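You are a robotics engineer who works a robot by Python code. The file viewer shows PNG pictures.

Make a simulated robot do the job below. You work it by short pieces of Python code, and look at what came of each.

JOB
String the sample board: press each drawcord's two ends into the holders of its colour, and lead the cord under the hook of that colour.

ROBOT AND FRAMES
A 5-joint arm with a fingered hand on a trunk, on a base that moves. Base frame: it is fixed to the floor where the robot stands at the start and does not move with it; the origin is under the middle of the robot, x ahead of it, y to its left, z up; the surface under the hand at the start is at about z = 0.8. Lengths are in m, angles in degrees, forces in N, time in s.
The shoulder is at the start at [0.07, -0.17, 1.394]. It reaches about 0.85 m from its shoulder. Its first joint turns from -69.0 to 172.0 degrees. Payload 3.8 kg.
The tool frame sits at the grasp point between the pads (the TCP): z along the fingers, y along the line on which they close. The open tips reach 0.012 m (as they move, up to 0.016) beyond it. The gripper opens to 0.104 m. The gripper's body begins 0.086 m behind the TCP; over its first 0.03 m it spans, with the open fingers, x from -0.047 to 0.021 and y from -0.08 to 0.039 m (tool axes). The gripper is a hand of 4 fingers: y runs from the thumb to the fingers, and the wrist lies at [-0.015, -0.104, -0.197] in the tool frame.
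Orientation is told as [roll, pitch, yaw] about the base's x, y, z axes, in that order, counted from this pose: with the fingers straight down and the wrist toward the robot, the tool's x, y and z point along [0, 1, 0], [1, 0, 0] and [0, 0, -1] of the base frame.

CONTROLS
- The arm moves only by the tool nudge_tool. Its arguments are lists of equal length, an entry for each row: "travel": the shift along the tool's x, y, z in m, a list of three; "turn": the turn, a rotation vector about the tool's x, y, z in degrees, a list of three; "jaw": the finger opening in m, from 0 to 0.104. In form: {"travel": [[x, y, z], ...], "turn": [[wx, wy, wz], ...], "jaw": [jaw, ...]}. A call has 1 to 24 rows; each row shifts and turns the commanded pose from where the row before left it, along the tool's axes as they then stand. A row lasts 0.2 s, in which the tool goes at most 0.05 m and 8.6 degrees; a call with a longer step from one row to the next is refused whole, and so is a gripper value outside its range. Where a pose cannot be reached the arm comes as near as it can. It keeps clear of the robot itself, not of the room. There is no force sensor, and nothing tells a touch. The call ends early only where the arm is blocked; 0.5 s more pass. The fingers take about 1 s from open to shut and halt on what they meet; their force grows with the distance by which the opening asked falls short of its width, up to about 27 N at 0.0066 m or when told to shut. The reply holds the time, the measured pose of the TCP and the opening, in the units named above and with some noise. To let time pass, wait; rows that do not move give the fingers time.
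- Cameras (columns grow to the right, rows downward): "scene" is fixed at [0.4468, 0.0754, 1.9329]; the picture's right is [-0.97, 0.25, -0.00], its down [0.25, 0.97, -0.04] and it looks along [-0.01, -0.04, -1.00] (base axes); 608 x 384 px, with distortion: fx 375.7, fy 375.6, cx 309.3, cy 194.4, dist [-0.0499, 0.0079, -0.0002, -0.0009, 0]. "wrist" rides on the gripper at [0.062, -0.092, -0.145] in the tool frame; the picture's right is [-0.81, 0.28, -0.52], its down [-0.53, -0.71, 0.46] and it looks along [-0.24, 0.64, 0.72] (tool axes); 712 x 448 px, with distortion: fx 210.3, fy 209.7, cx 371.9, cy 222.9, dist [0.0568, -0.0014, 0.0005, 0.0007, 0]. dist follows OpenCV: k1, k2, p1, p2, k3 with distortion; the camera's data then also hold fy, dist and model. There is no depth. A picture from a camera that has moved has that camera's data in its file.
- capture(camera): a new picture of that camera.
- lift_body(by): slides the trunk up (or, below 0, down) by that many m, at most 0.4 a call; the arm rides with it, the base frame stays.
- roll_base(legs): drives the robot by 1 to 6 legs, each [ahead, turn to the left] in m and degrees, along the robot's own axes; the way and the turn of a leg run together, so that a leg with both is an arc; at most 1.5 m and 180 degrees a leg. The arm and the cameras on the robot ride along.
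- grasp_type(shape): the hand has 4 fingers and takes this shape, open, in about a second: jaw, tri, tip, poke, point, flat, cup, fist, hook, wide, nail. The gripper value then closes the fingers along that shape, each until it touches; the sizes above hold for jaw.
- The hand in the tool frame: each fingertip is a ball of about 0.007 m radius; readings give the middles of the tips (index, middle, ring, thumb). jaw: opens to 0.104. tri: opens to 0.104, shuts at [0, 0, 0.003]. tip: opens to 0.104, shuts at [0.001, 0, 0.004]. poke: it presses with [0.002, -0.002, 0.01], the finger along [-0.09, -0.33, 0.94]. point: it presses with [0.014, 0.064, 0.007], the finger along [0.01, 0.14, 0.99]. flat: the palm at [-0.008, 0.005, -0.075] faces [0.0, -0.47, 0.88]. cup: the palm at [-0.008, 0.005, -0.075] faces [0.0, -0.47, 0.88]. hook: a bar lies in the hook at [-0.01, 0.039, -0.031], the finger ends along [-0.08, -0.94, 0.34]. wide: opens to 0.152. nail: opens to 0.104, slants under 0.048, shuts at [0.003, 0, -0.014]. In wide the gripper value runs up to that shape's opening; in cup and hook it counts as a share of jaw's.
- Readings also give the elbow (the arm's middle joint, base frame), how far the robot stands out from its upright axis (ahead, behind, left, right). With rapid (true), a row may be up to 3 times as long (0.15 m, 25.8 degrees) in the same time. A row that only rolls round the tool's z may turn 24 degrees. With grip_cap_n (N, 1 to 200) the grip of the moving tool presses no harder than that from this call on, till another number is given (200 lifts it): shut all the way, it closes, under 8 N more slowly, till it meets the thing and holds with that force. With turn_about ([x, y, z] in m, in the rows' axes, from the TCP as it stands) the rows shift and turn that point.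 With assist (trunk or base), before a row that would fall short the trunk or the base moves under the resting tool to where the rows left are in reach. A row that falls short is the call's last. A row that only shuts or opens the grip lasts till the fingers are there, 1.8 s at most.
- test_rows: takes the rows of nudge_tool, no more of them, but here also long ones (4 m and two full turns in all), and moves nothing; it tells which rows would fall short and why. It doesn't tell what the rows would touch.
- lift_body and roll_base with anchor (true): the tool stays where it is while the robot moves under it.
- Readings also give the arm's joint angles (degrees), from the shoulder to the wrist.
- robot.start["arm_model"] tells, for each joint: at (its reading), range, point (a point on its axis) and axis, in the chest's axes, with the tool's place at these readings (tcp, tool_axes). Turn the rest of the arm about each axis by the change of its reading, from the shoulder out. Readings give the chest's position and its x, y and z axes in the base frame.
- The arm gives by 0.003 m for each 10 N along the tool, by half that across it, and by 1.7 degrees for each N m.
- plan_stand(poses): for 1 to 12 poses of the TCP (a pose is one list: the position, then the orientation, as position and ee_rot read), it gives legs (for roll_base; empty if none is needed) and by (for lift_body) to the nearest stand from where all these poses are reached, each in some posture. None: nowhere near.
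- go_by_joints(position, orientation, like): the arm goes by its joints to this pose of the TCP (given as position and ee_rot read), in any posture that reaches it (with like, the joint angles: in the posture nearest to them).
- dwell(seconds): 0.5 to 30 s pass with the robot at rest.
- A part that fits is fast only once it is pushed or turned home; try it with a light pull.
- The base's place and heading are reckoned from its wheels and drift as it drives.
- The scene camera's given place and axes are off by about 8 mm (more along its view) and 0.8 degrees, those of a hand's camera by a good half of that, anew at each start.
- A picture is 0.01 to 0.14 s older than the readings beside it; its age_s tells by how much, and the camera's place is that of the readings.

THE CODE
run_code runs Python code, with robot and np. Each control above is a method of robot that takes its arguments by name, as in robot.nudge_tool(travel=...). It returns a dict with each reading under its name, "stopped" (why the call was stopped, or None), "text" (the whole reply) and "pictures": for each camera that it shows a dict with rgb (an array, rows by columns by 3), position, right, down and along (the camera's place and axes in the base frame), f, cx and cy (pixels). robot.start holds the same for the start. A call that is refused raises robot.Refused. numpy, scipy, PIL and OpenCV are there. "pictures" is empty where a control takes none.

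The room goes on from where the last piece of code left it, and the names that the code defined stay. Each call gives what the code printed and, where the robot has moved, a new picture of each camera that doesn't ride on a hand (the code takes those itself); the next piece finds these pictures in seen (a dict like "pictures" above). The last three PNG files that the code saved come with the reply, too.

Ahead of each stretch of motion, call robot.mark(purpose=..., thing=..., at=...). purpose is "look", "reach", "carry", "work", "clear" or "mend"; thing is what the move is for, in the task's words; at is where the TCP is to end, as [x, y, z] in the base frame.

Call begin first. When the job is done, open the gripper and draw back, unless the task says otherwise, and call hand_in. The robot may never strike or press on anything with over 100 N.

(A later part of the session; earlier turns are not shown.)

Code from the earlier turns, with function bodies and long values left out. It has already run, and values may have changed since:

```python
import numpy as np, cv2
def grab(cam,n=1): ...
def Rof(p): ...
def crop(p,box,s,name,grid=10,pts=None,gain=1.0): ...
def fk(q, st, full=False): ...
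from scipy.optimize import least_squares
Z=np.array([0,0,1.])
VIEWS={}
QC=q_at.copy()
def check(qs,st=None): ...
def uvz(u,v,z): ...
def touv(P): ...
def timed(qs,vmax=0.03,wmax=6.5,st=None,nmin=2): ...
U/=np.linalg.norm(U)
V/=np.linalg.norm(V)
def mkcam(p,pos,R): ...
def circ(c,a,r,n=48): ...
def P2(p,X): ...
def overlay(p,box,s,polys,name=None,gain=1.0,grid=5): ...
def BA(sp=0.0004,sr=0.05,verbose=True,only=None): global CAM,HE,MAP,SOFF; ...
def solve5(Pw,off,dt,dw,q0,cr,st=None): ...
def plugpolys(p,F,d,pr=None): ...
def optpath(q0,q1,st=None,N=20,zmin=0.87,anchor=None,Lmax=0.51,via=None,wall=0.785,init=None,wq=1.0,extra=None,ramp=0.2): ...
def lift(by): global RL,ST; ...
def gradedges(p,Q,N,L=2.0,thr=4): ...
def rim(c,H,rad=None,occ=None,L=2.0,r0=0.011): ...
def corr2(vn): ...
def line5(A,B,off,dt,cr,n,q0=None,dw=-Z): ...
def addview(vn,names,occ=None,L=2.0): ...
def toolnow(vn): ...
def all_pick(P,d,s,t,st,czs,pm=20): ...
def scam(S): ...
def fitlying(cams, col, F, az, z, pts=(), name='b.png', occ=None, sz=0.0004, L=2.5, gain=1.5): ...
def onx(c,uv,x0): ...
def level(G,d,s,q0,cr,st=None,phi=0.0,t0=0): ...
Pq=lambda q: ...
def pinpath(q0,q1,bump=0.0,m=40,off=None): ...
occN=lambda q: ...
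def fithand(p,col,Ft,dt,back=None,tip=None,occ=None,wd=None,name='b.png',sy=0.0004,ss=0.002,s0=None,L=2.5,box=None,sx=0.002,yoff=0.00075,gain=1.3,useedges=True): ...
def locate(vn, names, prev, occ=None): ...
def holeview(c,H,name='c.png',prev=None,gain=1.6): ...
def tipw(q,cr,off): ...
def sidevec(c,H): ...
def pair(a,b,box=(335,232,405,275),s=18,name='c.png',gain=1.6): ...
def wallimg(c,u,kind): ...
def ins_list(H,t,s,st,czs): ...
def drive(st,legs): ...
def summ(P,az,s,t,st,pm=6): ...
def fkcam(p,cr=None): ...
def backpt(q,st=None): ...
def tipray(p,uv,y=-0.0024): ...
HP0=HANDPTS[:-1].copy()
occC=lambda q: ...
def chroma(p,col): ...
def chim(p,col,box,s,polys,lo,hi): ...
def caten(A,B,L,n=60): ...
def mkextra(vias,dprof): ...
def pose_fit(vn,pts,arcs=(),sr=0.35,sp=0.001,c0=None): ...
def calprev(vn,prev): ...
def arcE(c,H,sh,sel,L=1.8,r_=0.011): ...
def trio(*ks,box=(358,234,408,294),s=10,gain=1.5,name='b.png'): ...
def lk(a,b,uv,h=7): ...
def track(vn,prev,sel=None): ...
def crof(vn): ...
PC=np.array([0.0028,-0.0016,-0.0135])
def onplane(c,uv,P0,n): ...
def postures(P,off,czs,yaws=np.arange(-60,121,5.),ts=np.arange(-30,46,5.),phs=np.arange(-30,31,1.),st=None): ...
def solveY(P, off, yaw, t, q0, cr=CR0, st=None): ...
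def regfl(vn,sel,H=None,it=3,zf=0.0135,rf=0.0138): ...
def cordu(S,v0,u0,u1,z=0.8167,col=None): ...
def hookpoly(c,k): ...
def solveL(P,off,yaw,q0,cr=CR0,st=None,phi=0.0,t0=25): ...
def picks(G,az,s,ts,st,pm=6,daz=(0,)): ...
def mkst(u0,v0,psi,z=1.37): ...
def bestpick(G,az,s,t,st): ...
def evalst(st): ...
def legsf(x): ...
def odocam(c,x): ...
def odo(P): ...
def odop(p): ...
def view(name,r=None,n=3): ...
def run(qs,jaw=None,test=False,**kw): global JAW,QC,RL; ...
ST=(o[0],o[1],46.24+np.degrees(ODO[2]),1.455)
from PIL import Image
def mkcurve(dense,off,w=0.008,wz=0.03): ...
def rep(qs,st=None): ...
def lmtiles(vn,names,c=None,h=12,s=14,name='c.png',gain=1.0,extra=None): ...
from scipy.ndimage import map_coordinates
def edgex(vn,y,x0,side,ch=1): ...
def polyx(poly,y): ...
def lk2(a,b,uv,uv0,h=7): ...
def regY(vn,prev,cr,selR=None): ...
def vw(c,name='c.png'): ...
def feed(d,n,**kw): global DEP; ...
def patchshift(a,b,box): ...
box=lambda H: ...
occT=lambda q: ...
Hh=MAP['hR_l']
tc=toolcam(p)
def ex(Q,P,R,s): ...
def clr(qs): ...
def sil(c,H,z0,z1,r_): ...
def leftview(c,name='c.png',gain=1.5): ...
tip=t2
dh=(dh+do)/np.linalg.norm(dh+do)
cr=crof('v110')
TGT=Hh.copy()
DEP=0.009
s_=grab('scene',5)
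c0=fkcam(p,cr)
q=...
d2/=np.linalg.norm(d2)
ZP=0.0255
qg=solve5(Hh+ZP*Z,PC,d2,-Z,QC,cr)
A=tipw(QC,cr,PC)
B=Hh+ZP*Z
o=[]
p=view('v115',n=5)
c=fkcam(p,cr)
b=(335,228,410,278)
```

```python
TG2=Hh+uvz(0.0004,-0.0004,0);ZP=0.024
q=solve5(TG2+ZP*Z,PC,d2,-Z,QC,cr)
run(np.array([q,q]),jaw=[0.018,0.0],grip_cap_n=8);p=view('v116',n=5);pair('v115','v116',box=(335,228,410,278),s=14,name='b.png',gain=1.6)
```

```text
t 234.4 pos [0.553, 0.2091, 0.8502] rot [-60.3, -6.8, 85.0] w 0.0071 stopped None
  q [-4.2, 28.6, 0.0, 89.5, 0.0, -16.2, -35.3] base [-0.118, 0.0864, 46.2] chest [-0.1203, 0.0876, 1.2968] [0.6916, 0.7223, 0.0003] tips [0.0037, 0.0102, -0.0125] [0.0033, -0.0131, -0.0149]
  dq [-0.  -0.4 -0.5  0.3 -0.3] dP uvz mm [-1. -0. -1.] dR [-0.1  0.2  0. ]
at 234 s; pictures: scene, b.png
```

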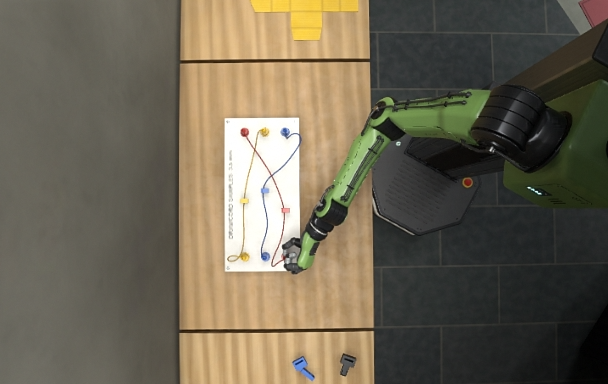

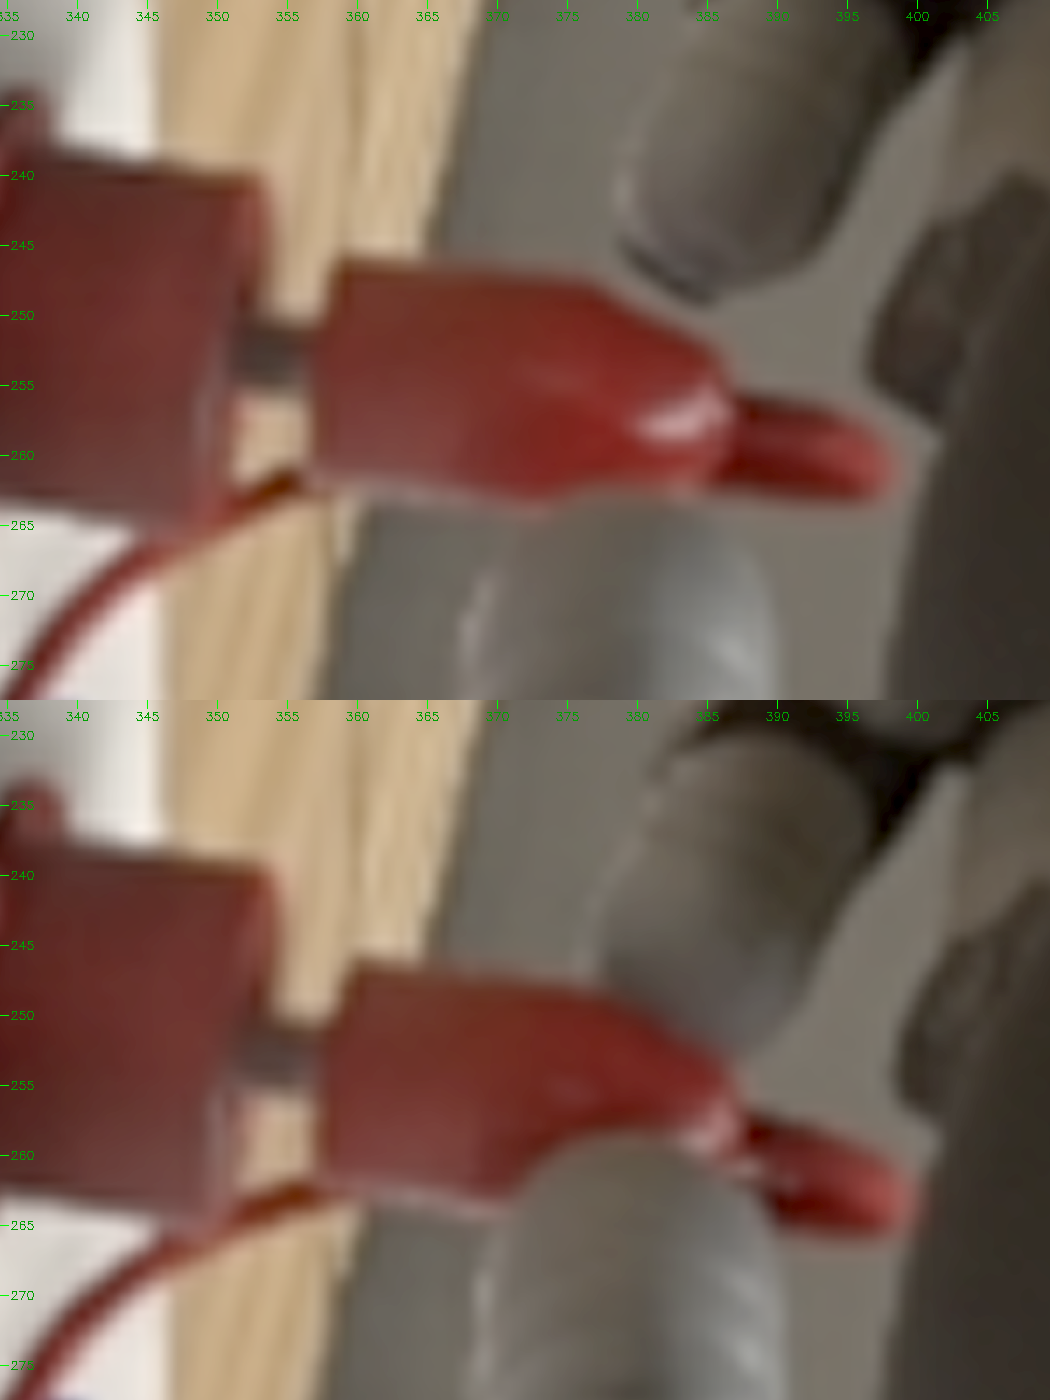

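```python
def press(d,n,lat=None,**kw):
    global ZP,TG2
    q=QC;o=[];T0=TG2.copy();T1=TG2+(lat if lat is not None else 0)
    for s in np.linspace(0,1,n+1)[1:]:q=solve5(T0+(T1-T0)*s+(ZP-d*s)*Z,PC,d2,-Z,q,cr);o.append(q)
    ZP-=d;TG2=T1;return run(np.array(o),**kw)
robot.mark(purpose='work',thing="red drawcord's left end",at=[float(x) for x in fk(solve5(TG2+0.017*Z,PC,d2,-Z,QC,cr),ST)[0]])
press(0.007,3);p=view('v117',n=5);pair('v116','v117',box=(335,228,410,278),s=14,name='b.png',gain=1.6)
```

```text
t 235.3 pos [0.5514, 0.2088, 0.8475] rot [-60.5, -7.0, 85.2] w 0.0073 stopped None
  q [-4.0, 28.2, 0.0, 88.6, 0.0, -15.2, -35.7] base [-0.118, 0.0864, 46.2] chest [-0.1208, 0.0871, 1.2966] [0.6916, 0.7223, 0.0011] tips [0.0037, 0.0102, -0.0125] [0.0007, -0.0128, -0.0155]
  dq [-0.  -0.2  0.1 -0.  -0.1] dP uvz mm [-2.4 -0.7  3.3] dR [ 0.1 -0.1  0.1]
at 235 s; pictures: scene, b.png
```

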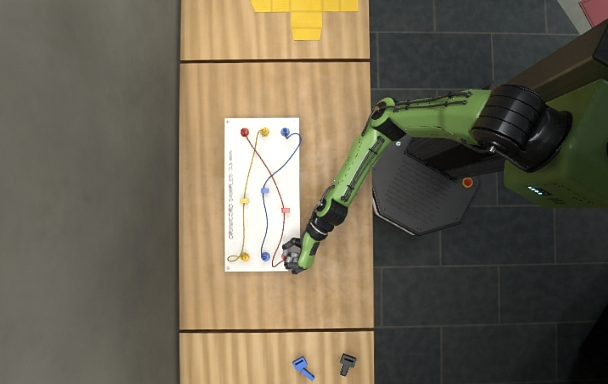

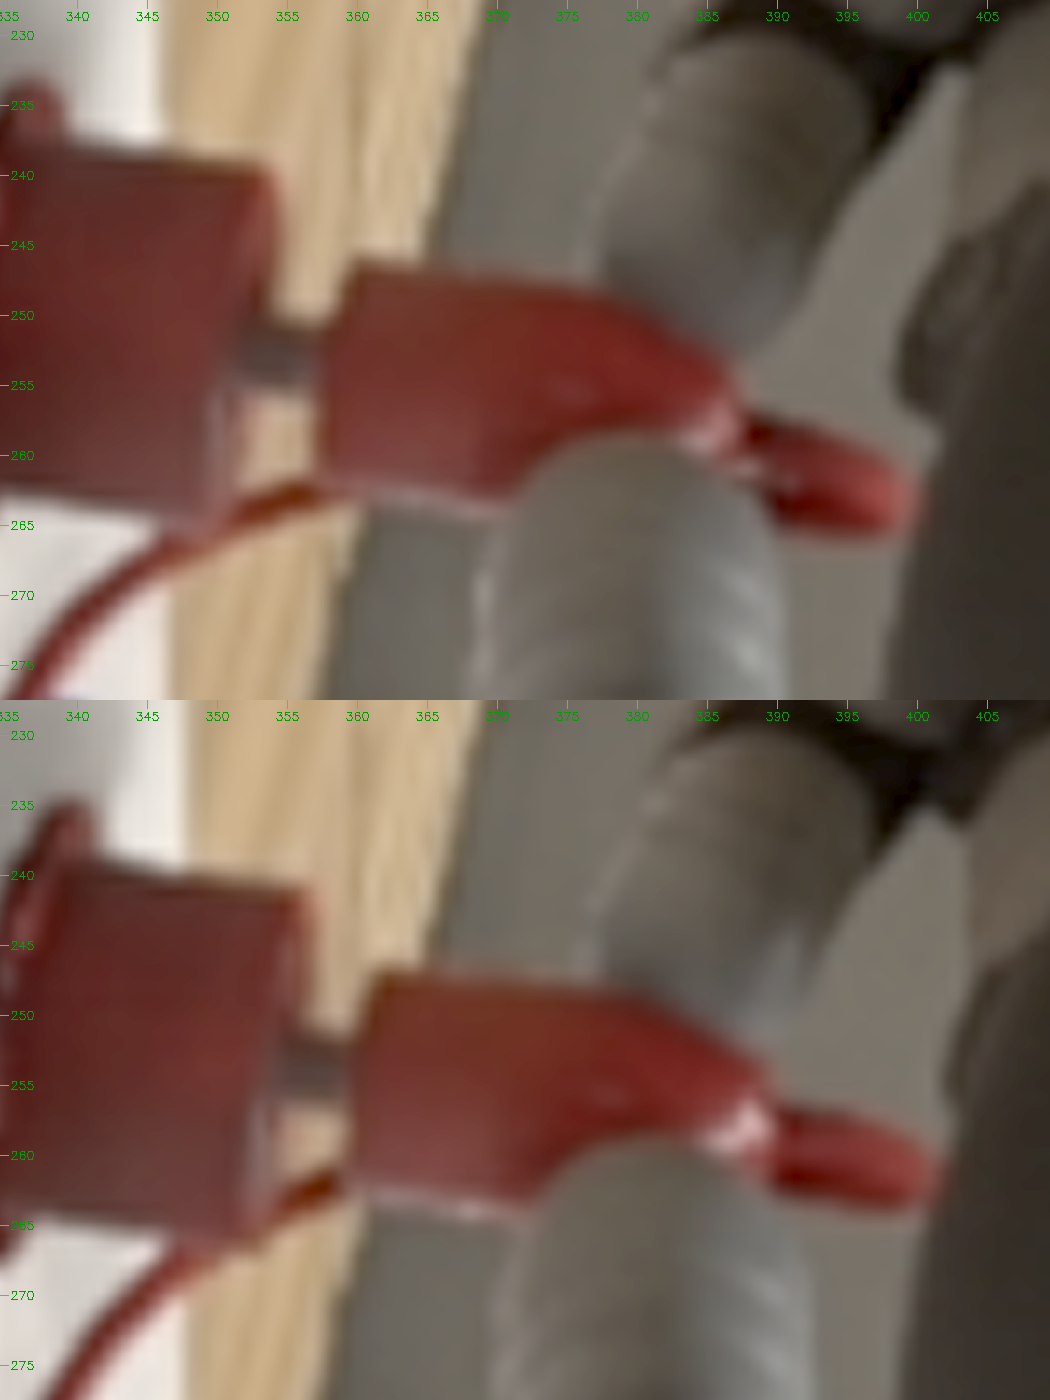

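```python
press(0.004,3,lat=uvz(0.0025,-0.0004,0),grip_cap_n=12);p=view('v118',n=5);pair('v117','v118',box=(335,228,410,278),s=14,name='b.png',gain=1.6)
```

```text
t 236.1 pos [0.5546, 0.2081, 0.8445] rot [-60.3, -7.0, 84.9] w 0.0072 stopped None
  q [-3.7, 28.0, 0.0, 87.5, 0.0, -14.5, -35.9] base [-0.118, 0.0864, 46.2] chest [-0.1209, 0.0872, 1.2965] [0.6915, 0.7223, 0.0011] tips [0.0035, 0.0094, -0.0132] [0.0011, -0.013, -0.0151]
  dq [-0.1 -0.2  0.3 -0.2 -0.1] dP uvz mm [-1.7 -0.2  4.3] dR [ 0.1  0.1 -0. ]
at 236 s; pictures: scene, b.png
```

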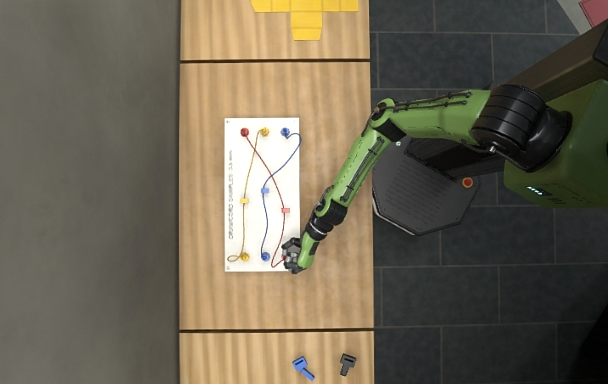

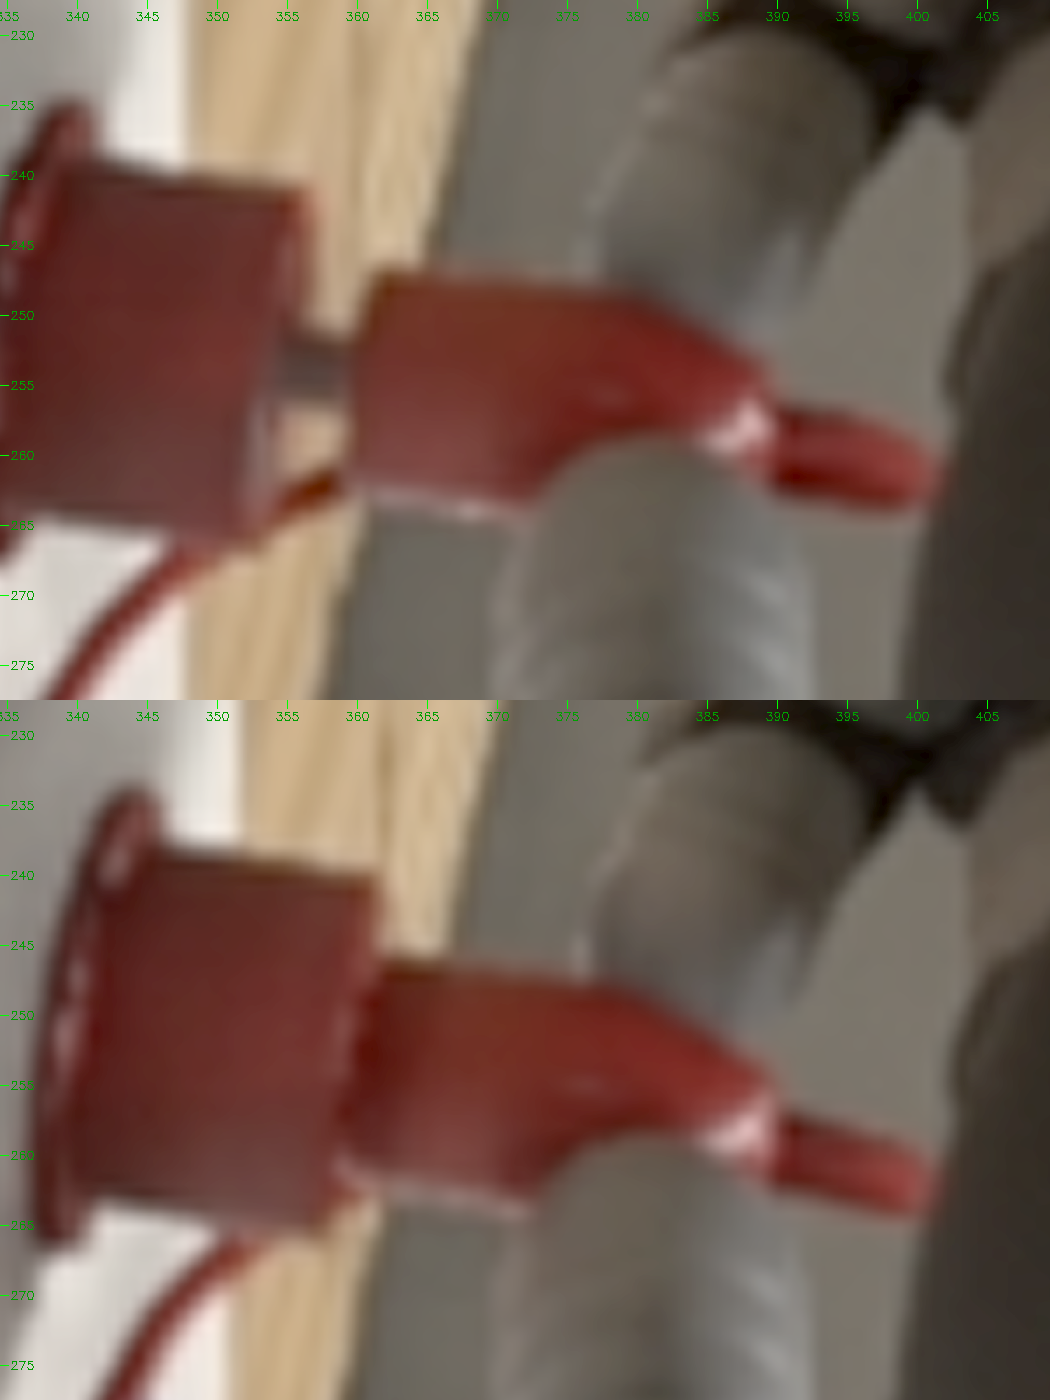

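```python
press(0.003,2,lat=uvz(0.0005,0,0));p=view('v119',n=5);pair('v118','v119',box=(335,228,410,278),s=14,name='b.png',gain=1.6)
def pshift(a,b,box,starts=((0,0),(1.5,0),(3,0),(-2,0))):
    x0,y0,x1,y1=box;A=VIEWS[a]['f32'].astype(float);B=VIEWS[b]['f32'].astype(float);yy,xx=np.mgrid[y0:y1+1,x0:x1+1]
    def f(x):
        o=np.stack([map_coordinates(B[...,k],[yy+x[1],xx+x[0]],order=3) for k in range(3)],-1);return (o*x[2]-A[y0:y1+1,x0:x1+1]).ravel()
    return min((least_squares(f,[sx,sy,1]) for sx,sy in starts),key=lambda s:s.cost).x[:2].round(2)
print('holder',pshift('v118','v119',(336,232,347,246)),'plug',pshift('v118','v119',(385,254,396,263)))
```

```text
t 236.6 pos [0.5543, 0.2073, 0.8443] rot [-60.6, -7.1, 85.2] w 0.0074 stopped None
  q [-3.7, 28.0, 0.0, 87.1, 0.0, -13.9, -36.0] base [-0.118, 0.0864, 46.2] chest [-0.1212, 0.0879, 1.2967] [0.6916, 0.7223, 0.0015] tips [0.0042, 0.0106, -0.0144] [0.0009, -0.0131, -0.0158]
  dq [-0.3  0.   0.6 -0.1  0. ] dP uvz mm [-2.3 -1.   7.1] dR [ 0.2 -0.2  0.3]
holder [0.88 0.28] plug [ 0.19 -0.12]
at 237 s; pictures: scene, b.png
```

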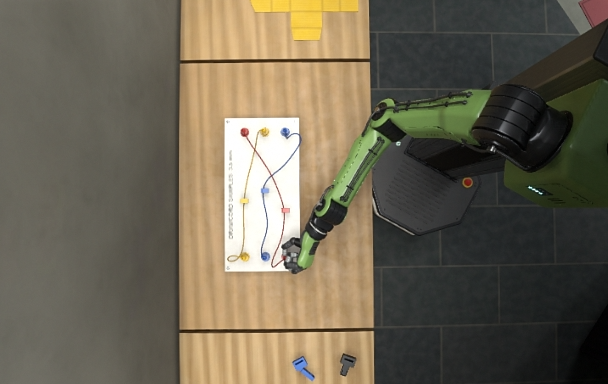

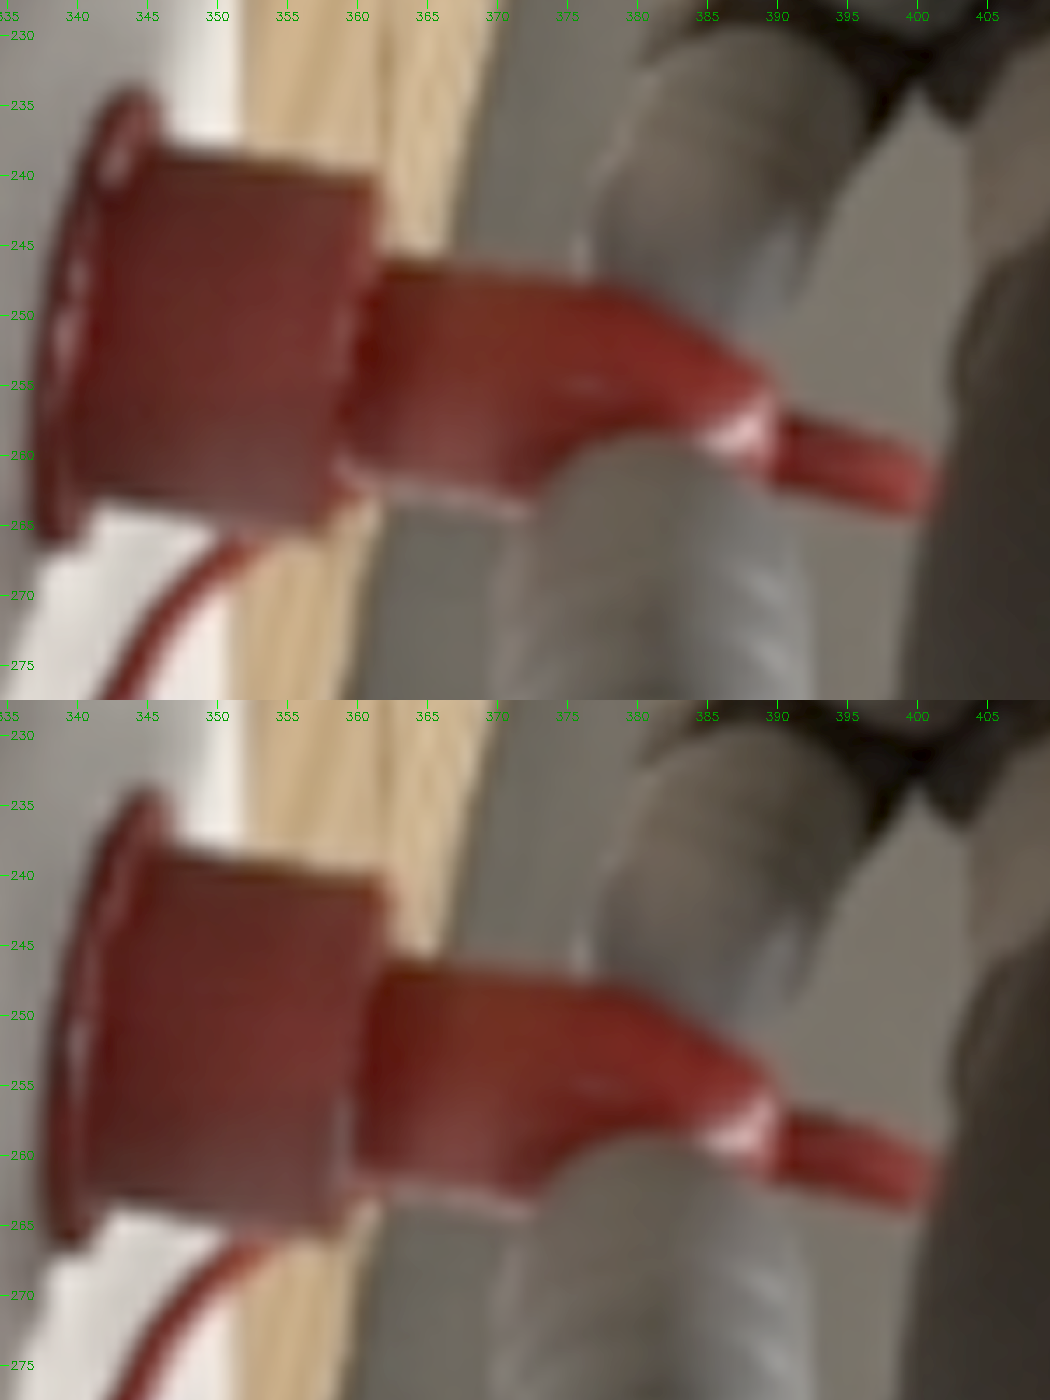

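```python
robot.mark(purpose='work',thing="red drawcord's left end",at=[float(x) for x in fk(solve5(Hh+0.0205*Z,PC,d2,-Z,QC,cr),ST)[0]])
press(-0.0105,4,lat=uvz(-0.003,0.0004,0));p=view('v120',n=5);pair('v119','v120',box=(335,228,410,278),s=14,name='b.png',gain=1.6)
print('holder',pshift('v119','v120',(336,232,347,246)),'plug',pshift('v119','v120',(385,254,396,263)))
s_=grab('scene',5);crop(s_,(200,100,360,310),5,'s.png',grid=0)
```

```text
t 238.3 pos [0.5527, 0.2074, 0.8474] rot [-60.2, -6.7, 85.0] w 0.0063 stopped None
  q [-4.1, 28.5, 0.0, 88.9, 0.0, -15.7, -35.5] base [-0.118, 0.0864, 46.2] chest [-0.1184, 0.0875, 1.2955] [0.6916, 0.7223, -0.0007] tips [0.0033, 0.009, -0.0129] [0.004, -0.0127, -0.0146]
  dq [-0.  -0.2 -0.3  0.1 -0.2] dP uvz mm [-0.8 -1.7 -0.3] dR [-0.2  0.3 -0. ]
holder [-3.75 -1.9 ] plug [-3.75 -0.93]
at 238 s; pictures: scene, b.png, s.png
```

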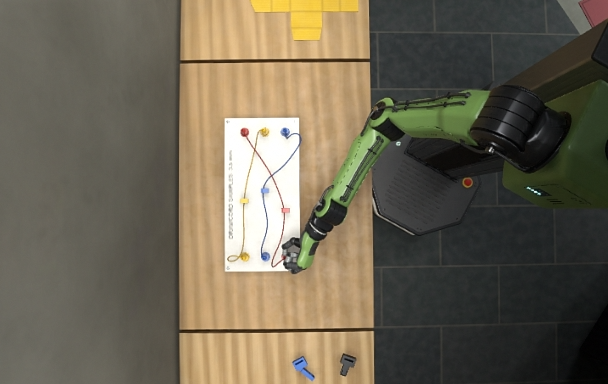

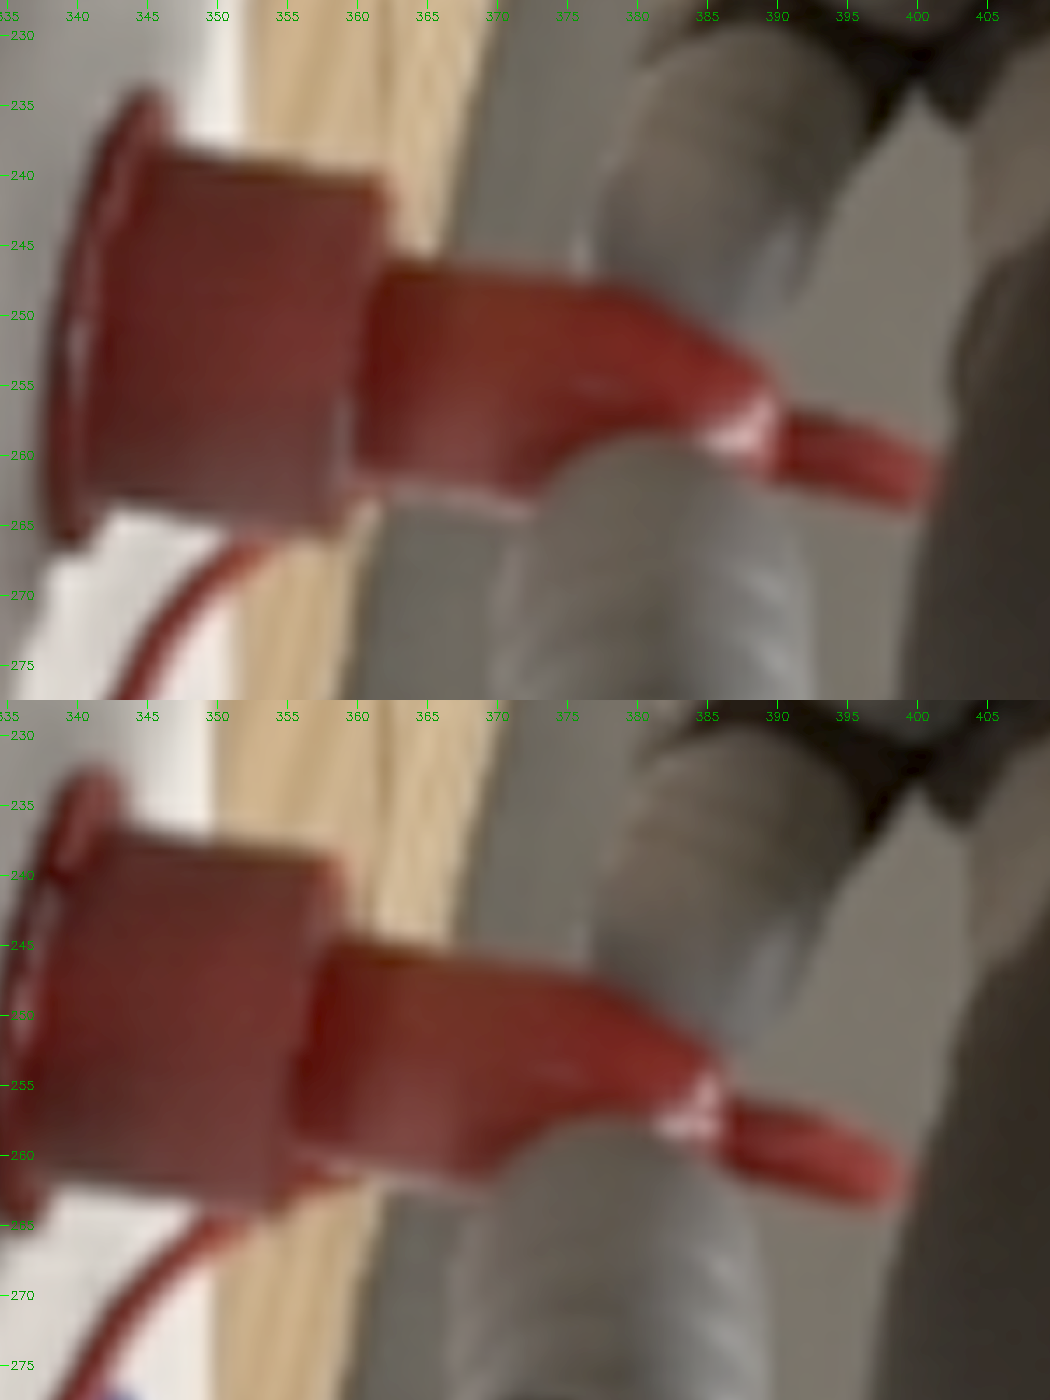

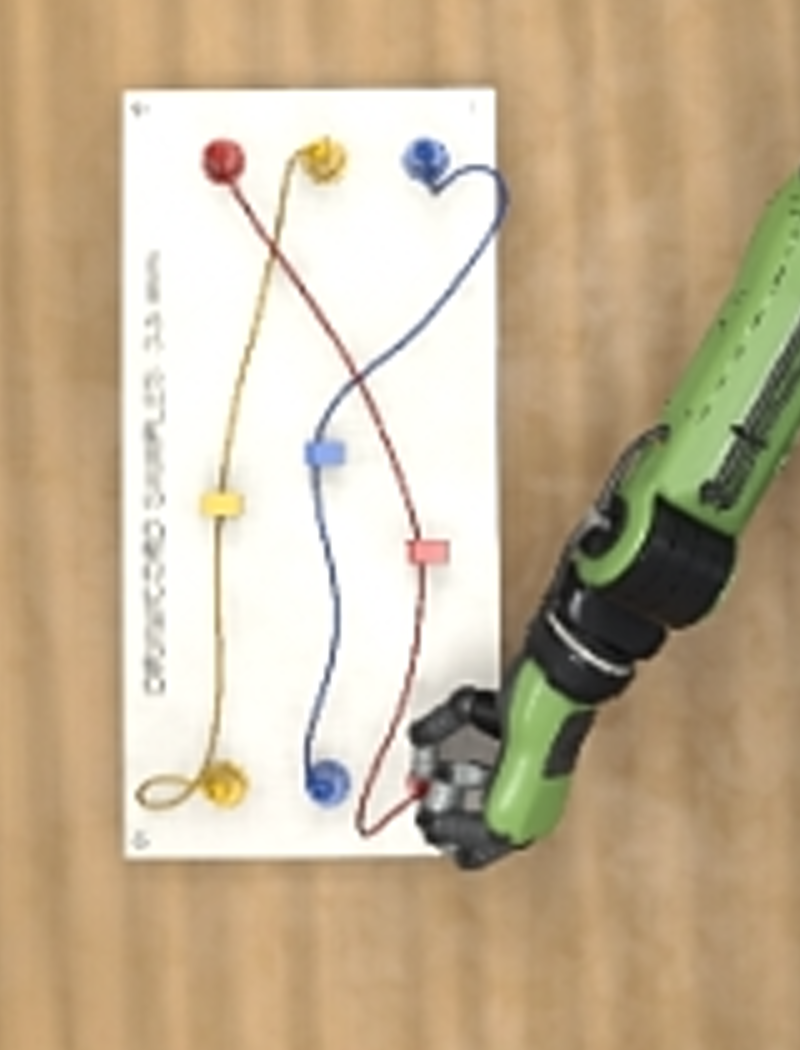

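```python
from matplotlib.path import Path as MP_
```

```text
Traceback (most recent call last):
  File "code221", line 1, in <module>
    from matplotlib.path import Path as MP_
ModuleNotFoundError: No module named 'matplotlib'
at 238 s; pictures: none, as the robot has not moved
```

```python
mask=np.array([(345,255),(365,215),(400,190),(425,170),(450,160),(520,176),(590,190),(615,200),(650,186),(712,176),(712,448),(595,448),(565,380),(515,335),(470,300),(450,318),(415,335),(345,335)],np.float32)
HR,HYr,HBr=MAP['hR_r'],MAP['hY_r'],MAP['hB_r']
def camq(q):
    P,R=fk(q,ST);P=P+cr[0];return mkcam(p,P+R@tc['position'],R@Rof(tc))
res=[]
for q1 in range(-50,5,5):
  for q2 in range(20,70,5):
    for q4 in range(95,135,5):
      for q6 in range(-80,-5,10):
        for q7 in range(-50,70,15):
            q=np.array([q1,q2,q4,q6,q7],float);P,R=fk(q,ST)
            if not(0.33<P@U<0.42 and 0.89<P[2]<0.98 and P@V>0.05):continue
            H=P+HP0@R.T
            if H[:,2].min()<0.87:continue
            C=P+R@tc['position'];Rc=R@Rof(tc);d_=HR-C
            c_=camq(q)
            if d_@c_['along']<0.1:continue
            ok=True
            for X in (HR,HYr,HBr):
                uv=P2(c_,X)
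                if not(25<uv[0]<690 and 25<uv[1]<425) or cv2.pointPolygonTest(mask,(float(uv[0]),float(uv[1])),True)>-15:ok=False
            if not ok:continue
            sep=np.linalg.norm(P2(c_,HR)-P2(c_,HYr+0.012*Z));sc=np.linalg.norm(P2(c_,HR+0.001*Z)-P2(c_,HR))
            dep=np.degrees(np.arcsin(-d_[2]/np.linalg.norm(d_)))
            res.append((np.linalg.norm(q-QC),q,touv(P),sep,sc,dep))
res.sort(key=lambda x:x[0]);print(len(res))
for x in [x for x in res if x[3]>18][:25]:print(round(x[0]),x[1],x[2].round(3),round(x[3]),round(x[4],2),round(x[5]))
```

```text
23
76 [-30.  50. 130. -70. -35.] [0.405 0.15  0.9  ] 34 0.98 22
77 [-30.  50. 130. -70. -50.] [0.411 0.153 0.907] 35 1.06 25
79 [-30.  55. 130. -70. -20.] [0.418 0.15  0.912] 37 0.87 23
79 [-40.  65. 130. -60. -35.] [0.417 0.143 0.909] 34 1.17 26
79 [-20.  45. 130. -80. -35.] [0.418 0.171 0.925] 41 0.83 24
80 [-20.  40. 130. -80. -50.] [0.403 0.177 0.912] 42 0.98 23
80 [-40.  65. 130. -60. -20.] [0.411 0.139 0.902] 33 1.07 24
81 [-25.  45. 130. -80. -35.] [0.402 0.142 0.9  ] 27 0.79 22
82 [-25.  45. 130. -80. -50.] [0.409 0.144 0.907] 28 0.85 24
82 [-25.  45. 130. -80. -20.] [0.394 0.142 0.894] 27 0.74 20
83 [-25.  50. 130. -80. -20.] [0.417 0.14  0.914] 29 0.71 23
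84 [-30.  50. 130. -80. -20.] [0.4   0.11  0.892] 20 0.69 21
86 [-35.  60. 130. -70.  -5.] [0.414 0.125 0.902] 26 0.76 22
87 [-25.  50. 130. -80.  -5.] [0.41  0.142 0.908] 28 0.67 21
90 [-30.  55. 130. -80.  -5.] [0.415 0.113 0.906] 22 0.64 22
90 [-40.  65. 130. -70.  -5.] [0.416 0.101 0.899] 20 0.72 23
93 [-35.  60. 130. -80.  -5.] [0.42  0.086 0.906] 18 0.61 22
96 [-30.  55. 130. -80.  10.] [0.408 0.116 0.899] 23 0.61 21
96 [-40.  65. 130. -70.  10.] [0.409 0.102 0.893] 20 0.69 21
104 [-30.  55. 130. -80.  25.] [0.402 0.122 0.894] 23 0.59 20
114 [-30.  60. 130. -80.  40.] [0.418 0.131 0.911] 26 0.56 23
120 [-20.  45. 130. -80.  55.] [0.383 0.205 0.904] 32 0.57 23
122 [-25.  50. 130. -80.  55.] [0.388 0.171 0.895] 28 0.56 22
at 238 s; pictures: none, as the robot has not moved
```

```python
HANDPTS=HP0.copy()
P0,R0=fk(QC,ST);A0=tipw(QC,cr,PC);zh=R0[:,2]
qr=[QC.copy()]
for a,b in ((0.004,0.001),(0.015,0.004),(0.030,0.010)):
    qr.append(solve5(A0-a*zh+b*Z,PC,d2,-Z,qr[-1],cr))
qr=np.array(qr)
qe=np.array([-27,47,129,-72,-36.]);ce=camq(qe);print([P2(ce,X).round(0) for X in (HR,HYr,HBr)],touv(ce['position']))
def ex(Q,P,R,s):return np.clip((P@U)-0.445,0,None)/0.004
path=optpath(qr[-1],qe,zmin=0.865,ramp=0.3,extra=ex)
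qs=np.vstack([qr,timed(path,vmax=0.03,wmax=6.5)]);C=check(qs)
for q,c_ in zip(qs,C):print(q.round(0),c_.round(3),touv(fk(q,ST,True)[2][2]).round(2))
js=[0.024,0.026,0.028,0.03]+list(np.linspace(0.03,0.07,len(qs)-3)[1:])
print(len(qs),run(qs,jaw=js,test=True))
```

```text
[array([191., 419.]), array([154., 414.]), array([ 96., 407.])] [0.2513 0.0811 0.9728]
[ -4.  29.  89. -16. -35.] [0.491 0.337 0.848 0.484 0.834 0.193 0.994 0.347 0.945] [ 0.19 -0.04  0.99]
[ -5.  29.  90. -16. -35.] [0.487 0.336 0.851 0.481 0.837 0.193 0.995 0.344 0.948] [ 0.19 -0.04  0.99]
[ -6.  30.  94. -18. -34.] [0.478 0.334 0.859 0.472 0.846 0.191 0.996 0.336 0.956] [ 0.19 -0.05  1.  ]
[ -9.  31.  99. -20. -33.] [0.465 0.331 0.872 0.459 0.859 0.191 1.    0.326 0.969] [ 0.19 -0.06  1.  ]
[-10.  31. 101. -22. -34.] [0.453 0.326 0.872 0.447 0.862 0.187 1.001 0.316 0.973] [ 0.19 -0.07  1.  ]
[-14.  31. 107. -26. -34.] [0.432 0.313 0.872 0.425 0.869 0.181 1.004 0.298 0.981] [ 0.18 -0.09  1.  ]
[-18.  33. 113. -34. -34.] [0.414 0.29  0.874 0.408 0.875 0.18  1.013 0.281 0.997] [ 0.18 -0.11  1.01]
[-20.  36. 118. -42. -34.] [0.407 0.264 0.877 0.401 0.875 0.187 1.025 0.272 1.013] [ 0.19 -0.12  1.03]
[-22.  39. 121. -49. -35.] [0.405 0.24  0.881 0.399 0.876 0.195 1.037 0.266 1.027] [ 0.2  -0.14  1.04]
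[-24.  41. 124. -56. -35.] [0.405 0.215 0.886 0.399 0.876 0.205 1.049 0.262 1.039] [ 0.2  -0.14  1.05]
[-25.  44. 126. -63. -36.] [0.406 0.19  0.891 0.4   0.875 0.213 1.06  0.259 1.049] [ 0.21 -0.15  1.06]
[-26.  46. 128. -69. -36.] [0.407 0.168 0.896 0.401 0.875 0.22  1.069 0.256 1.056] [ 0.22 -0.16  1.07]
[-27.  47. 129. -72. -36.] [0.407 0.156 0.898 0.401 0.875 0.224 1.074 0.255 1.059] [ 0.22 -0.16  1.07]
13 every row is in reach
at 238 s; pictures: scene
```

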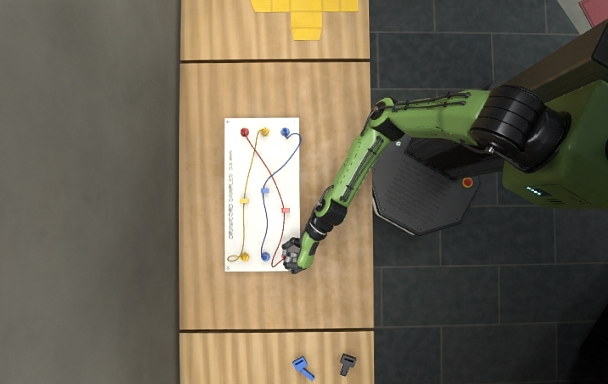

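```python
robot.mark(purpose='clear',thing="red drawcord's left end",at=[float(x) for x in fk(qe,ST)[0]])
run(np.vstack([qs[:1],qs]),jaw=[0.02]+js,grip_cap_n=8);p=view('v121',n=8)
Image.fromarray(np.clip(p['rgb'],0,255).astype(np.uint8)).resize((1424,896),Image.LANCZOS).save('w.png')
c=fkcam(p,cr);T=[]
for H in (HR,HYr,HBr):
    X,Y=P2(c,H).round().astype(int);b=(X-24,Y-18,X+36,Y+18)
    T.append(np.hstack([overlay(c,b,12,[sil(c,H,0,-0.013,0.011),P2(c,circ(H-0.0135*Z,Z,0.0138)),plugpolys(c,H,-Z)[0]],gain=1.3),crop(c,b,12,None,grid=5,gain=1.3)]))
Image.fromarray(np.vstack(T)).save('c.png')
s_=grab('scene',5);crop(s_,(200,100,360,310),5,'s.png',grid=0)
```

```text
t 242.6 pos [0.4281, 0.0543, 0.901] rot [-55.2, 34.2, 81.8] w 0.0699 stopped None
  q [-27.1, 46.7, 0.0, 129.1, 0.0, -71.9, -36.0] base [-0.118, 0.0864, 46.2] chest [-0.1191, 0.0878, 1.2966] [0.6915, 0.7223, 0.0] tips [-0.0003, 0.0412, 0.0036] [-0.0001, -0.0423, 0.0022]
  dq [-0.1 -0.3  0.1  0.1  0. ] dP uvz mm [-1.8  0.2  2.6] dR [0.2 0.3 0. ]
at 243 s; pictures: scene, w.png, c.png, s.png
```

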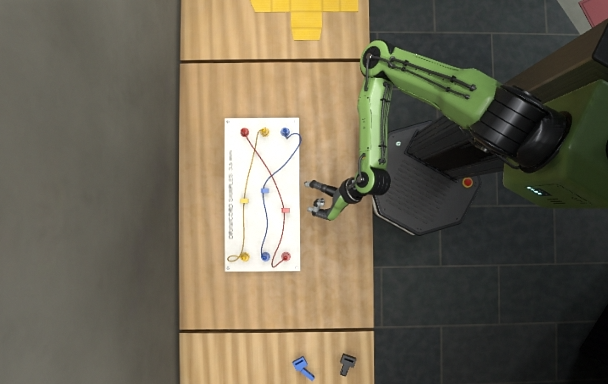

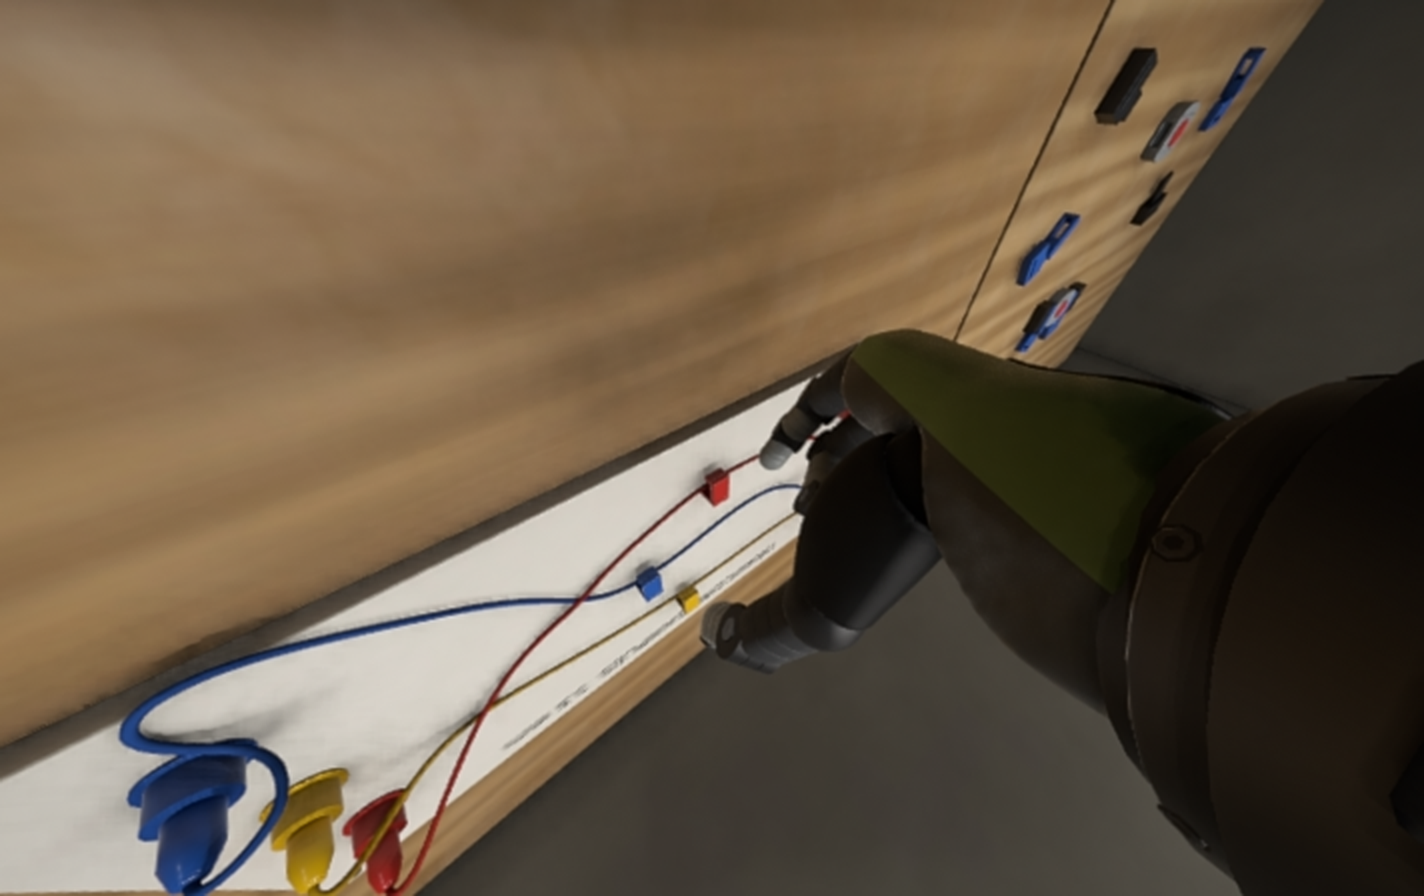

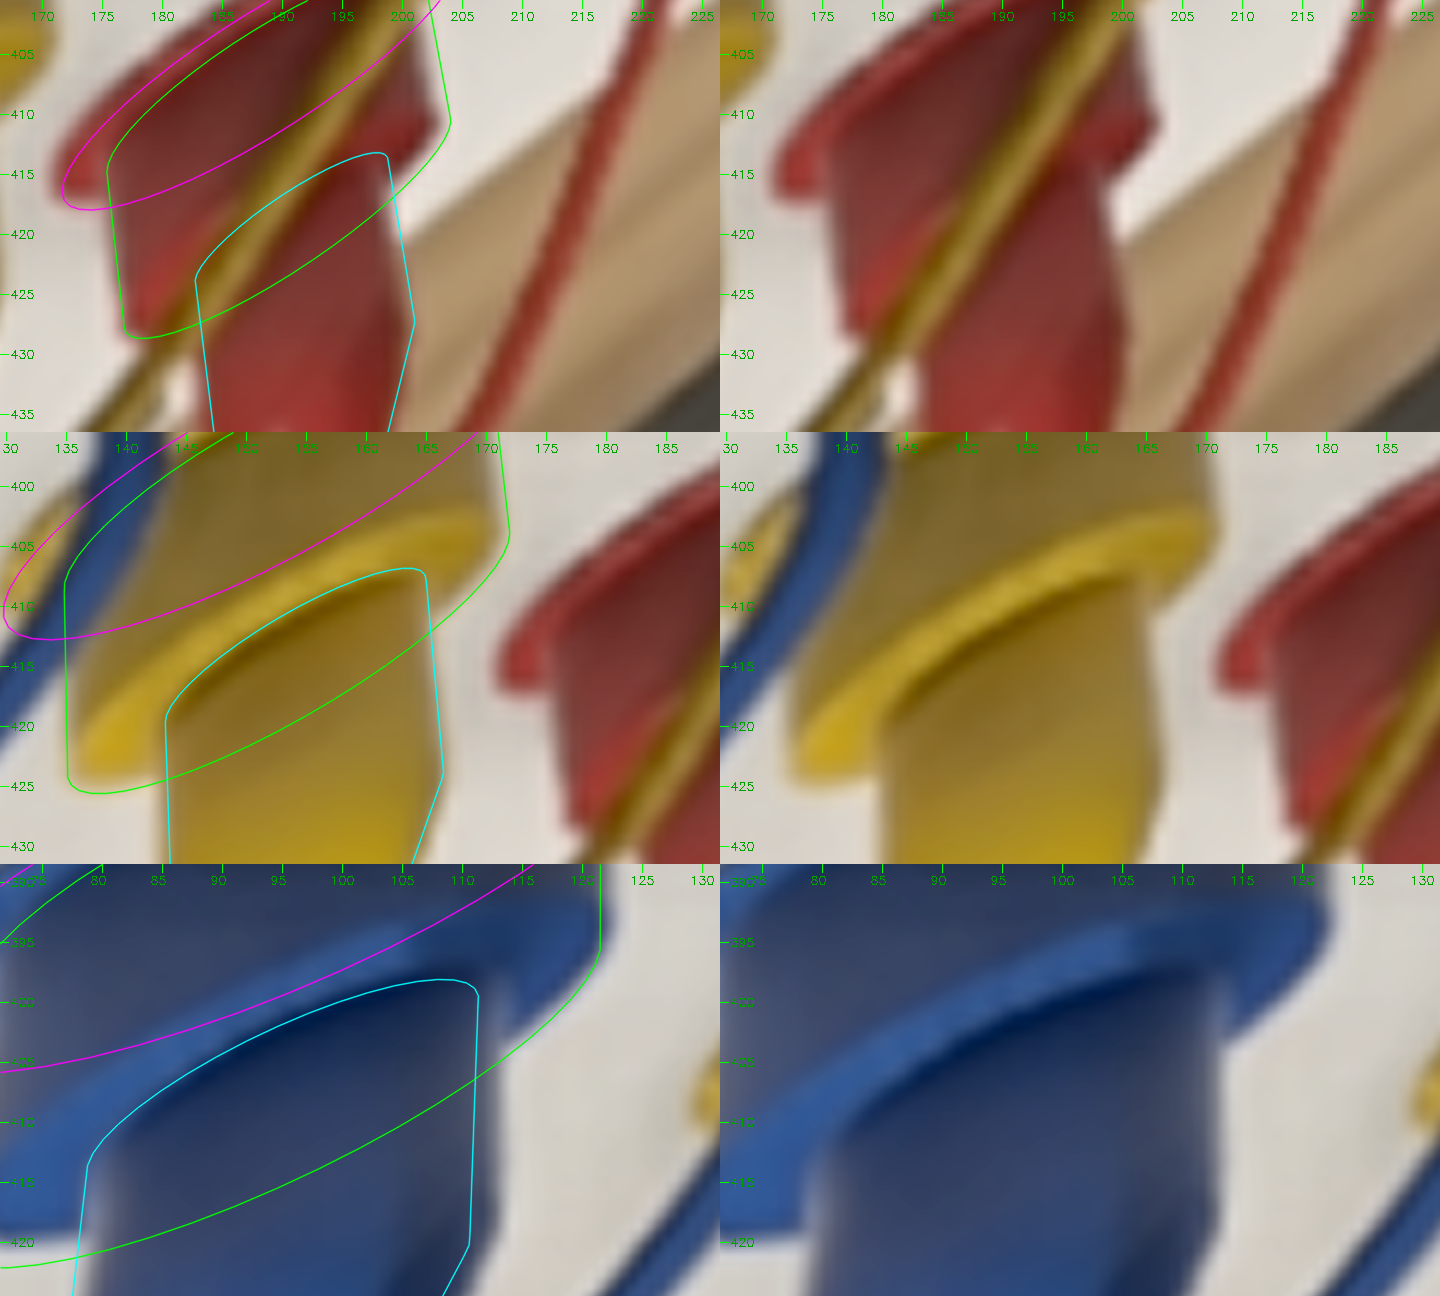

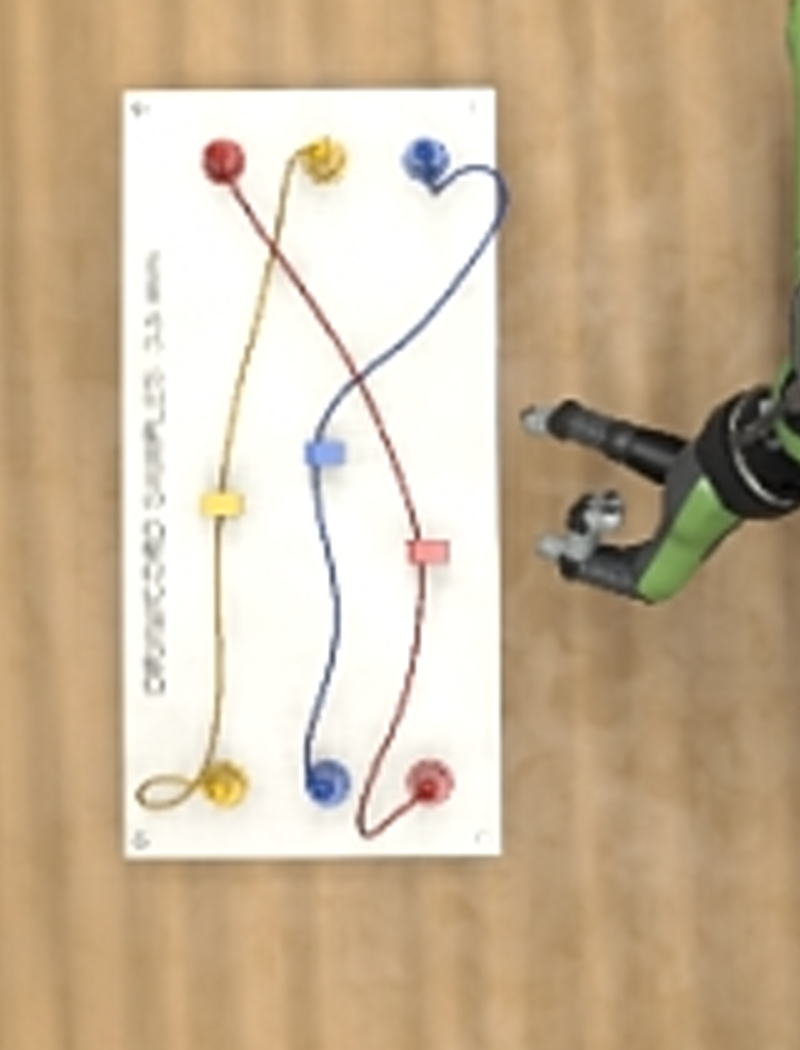

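```python
b=(60,365,230,448)
A=overlay(c,b,9,[plugpolys(c,H,-Z)[0] for H in (HR,HYr,HBr)],gain=1.3);B=crop(c,b,9,None,grid=10,gain=1.3)
Image.fromarray(np.vstack([A,B])).save('c.png')
S0=robot.start['pictures']['scene']['rgb']
Image.fromarray(np.vstack([cv2.resize(np.asarray(x,np.uint8),None,fx=2,fy=2,interpolation=cv2.INTER_CUBIC) for x in (S0,np.clip(s_['rgb'],0,255))])).save('s.png')
crop(c,(300,220,390,320),12,'a.png',grid=0,gain=1.2)
```

```text
at 243 s; pictures: c.png, s.png, a.png
```

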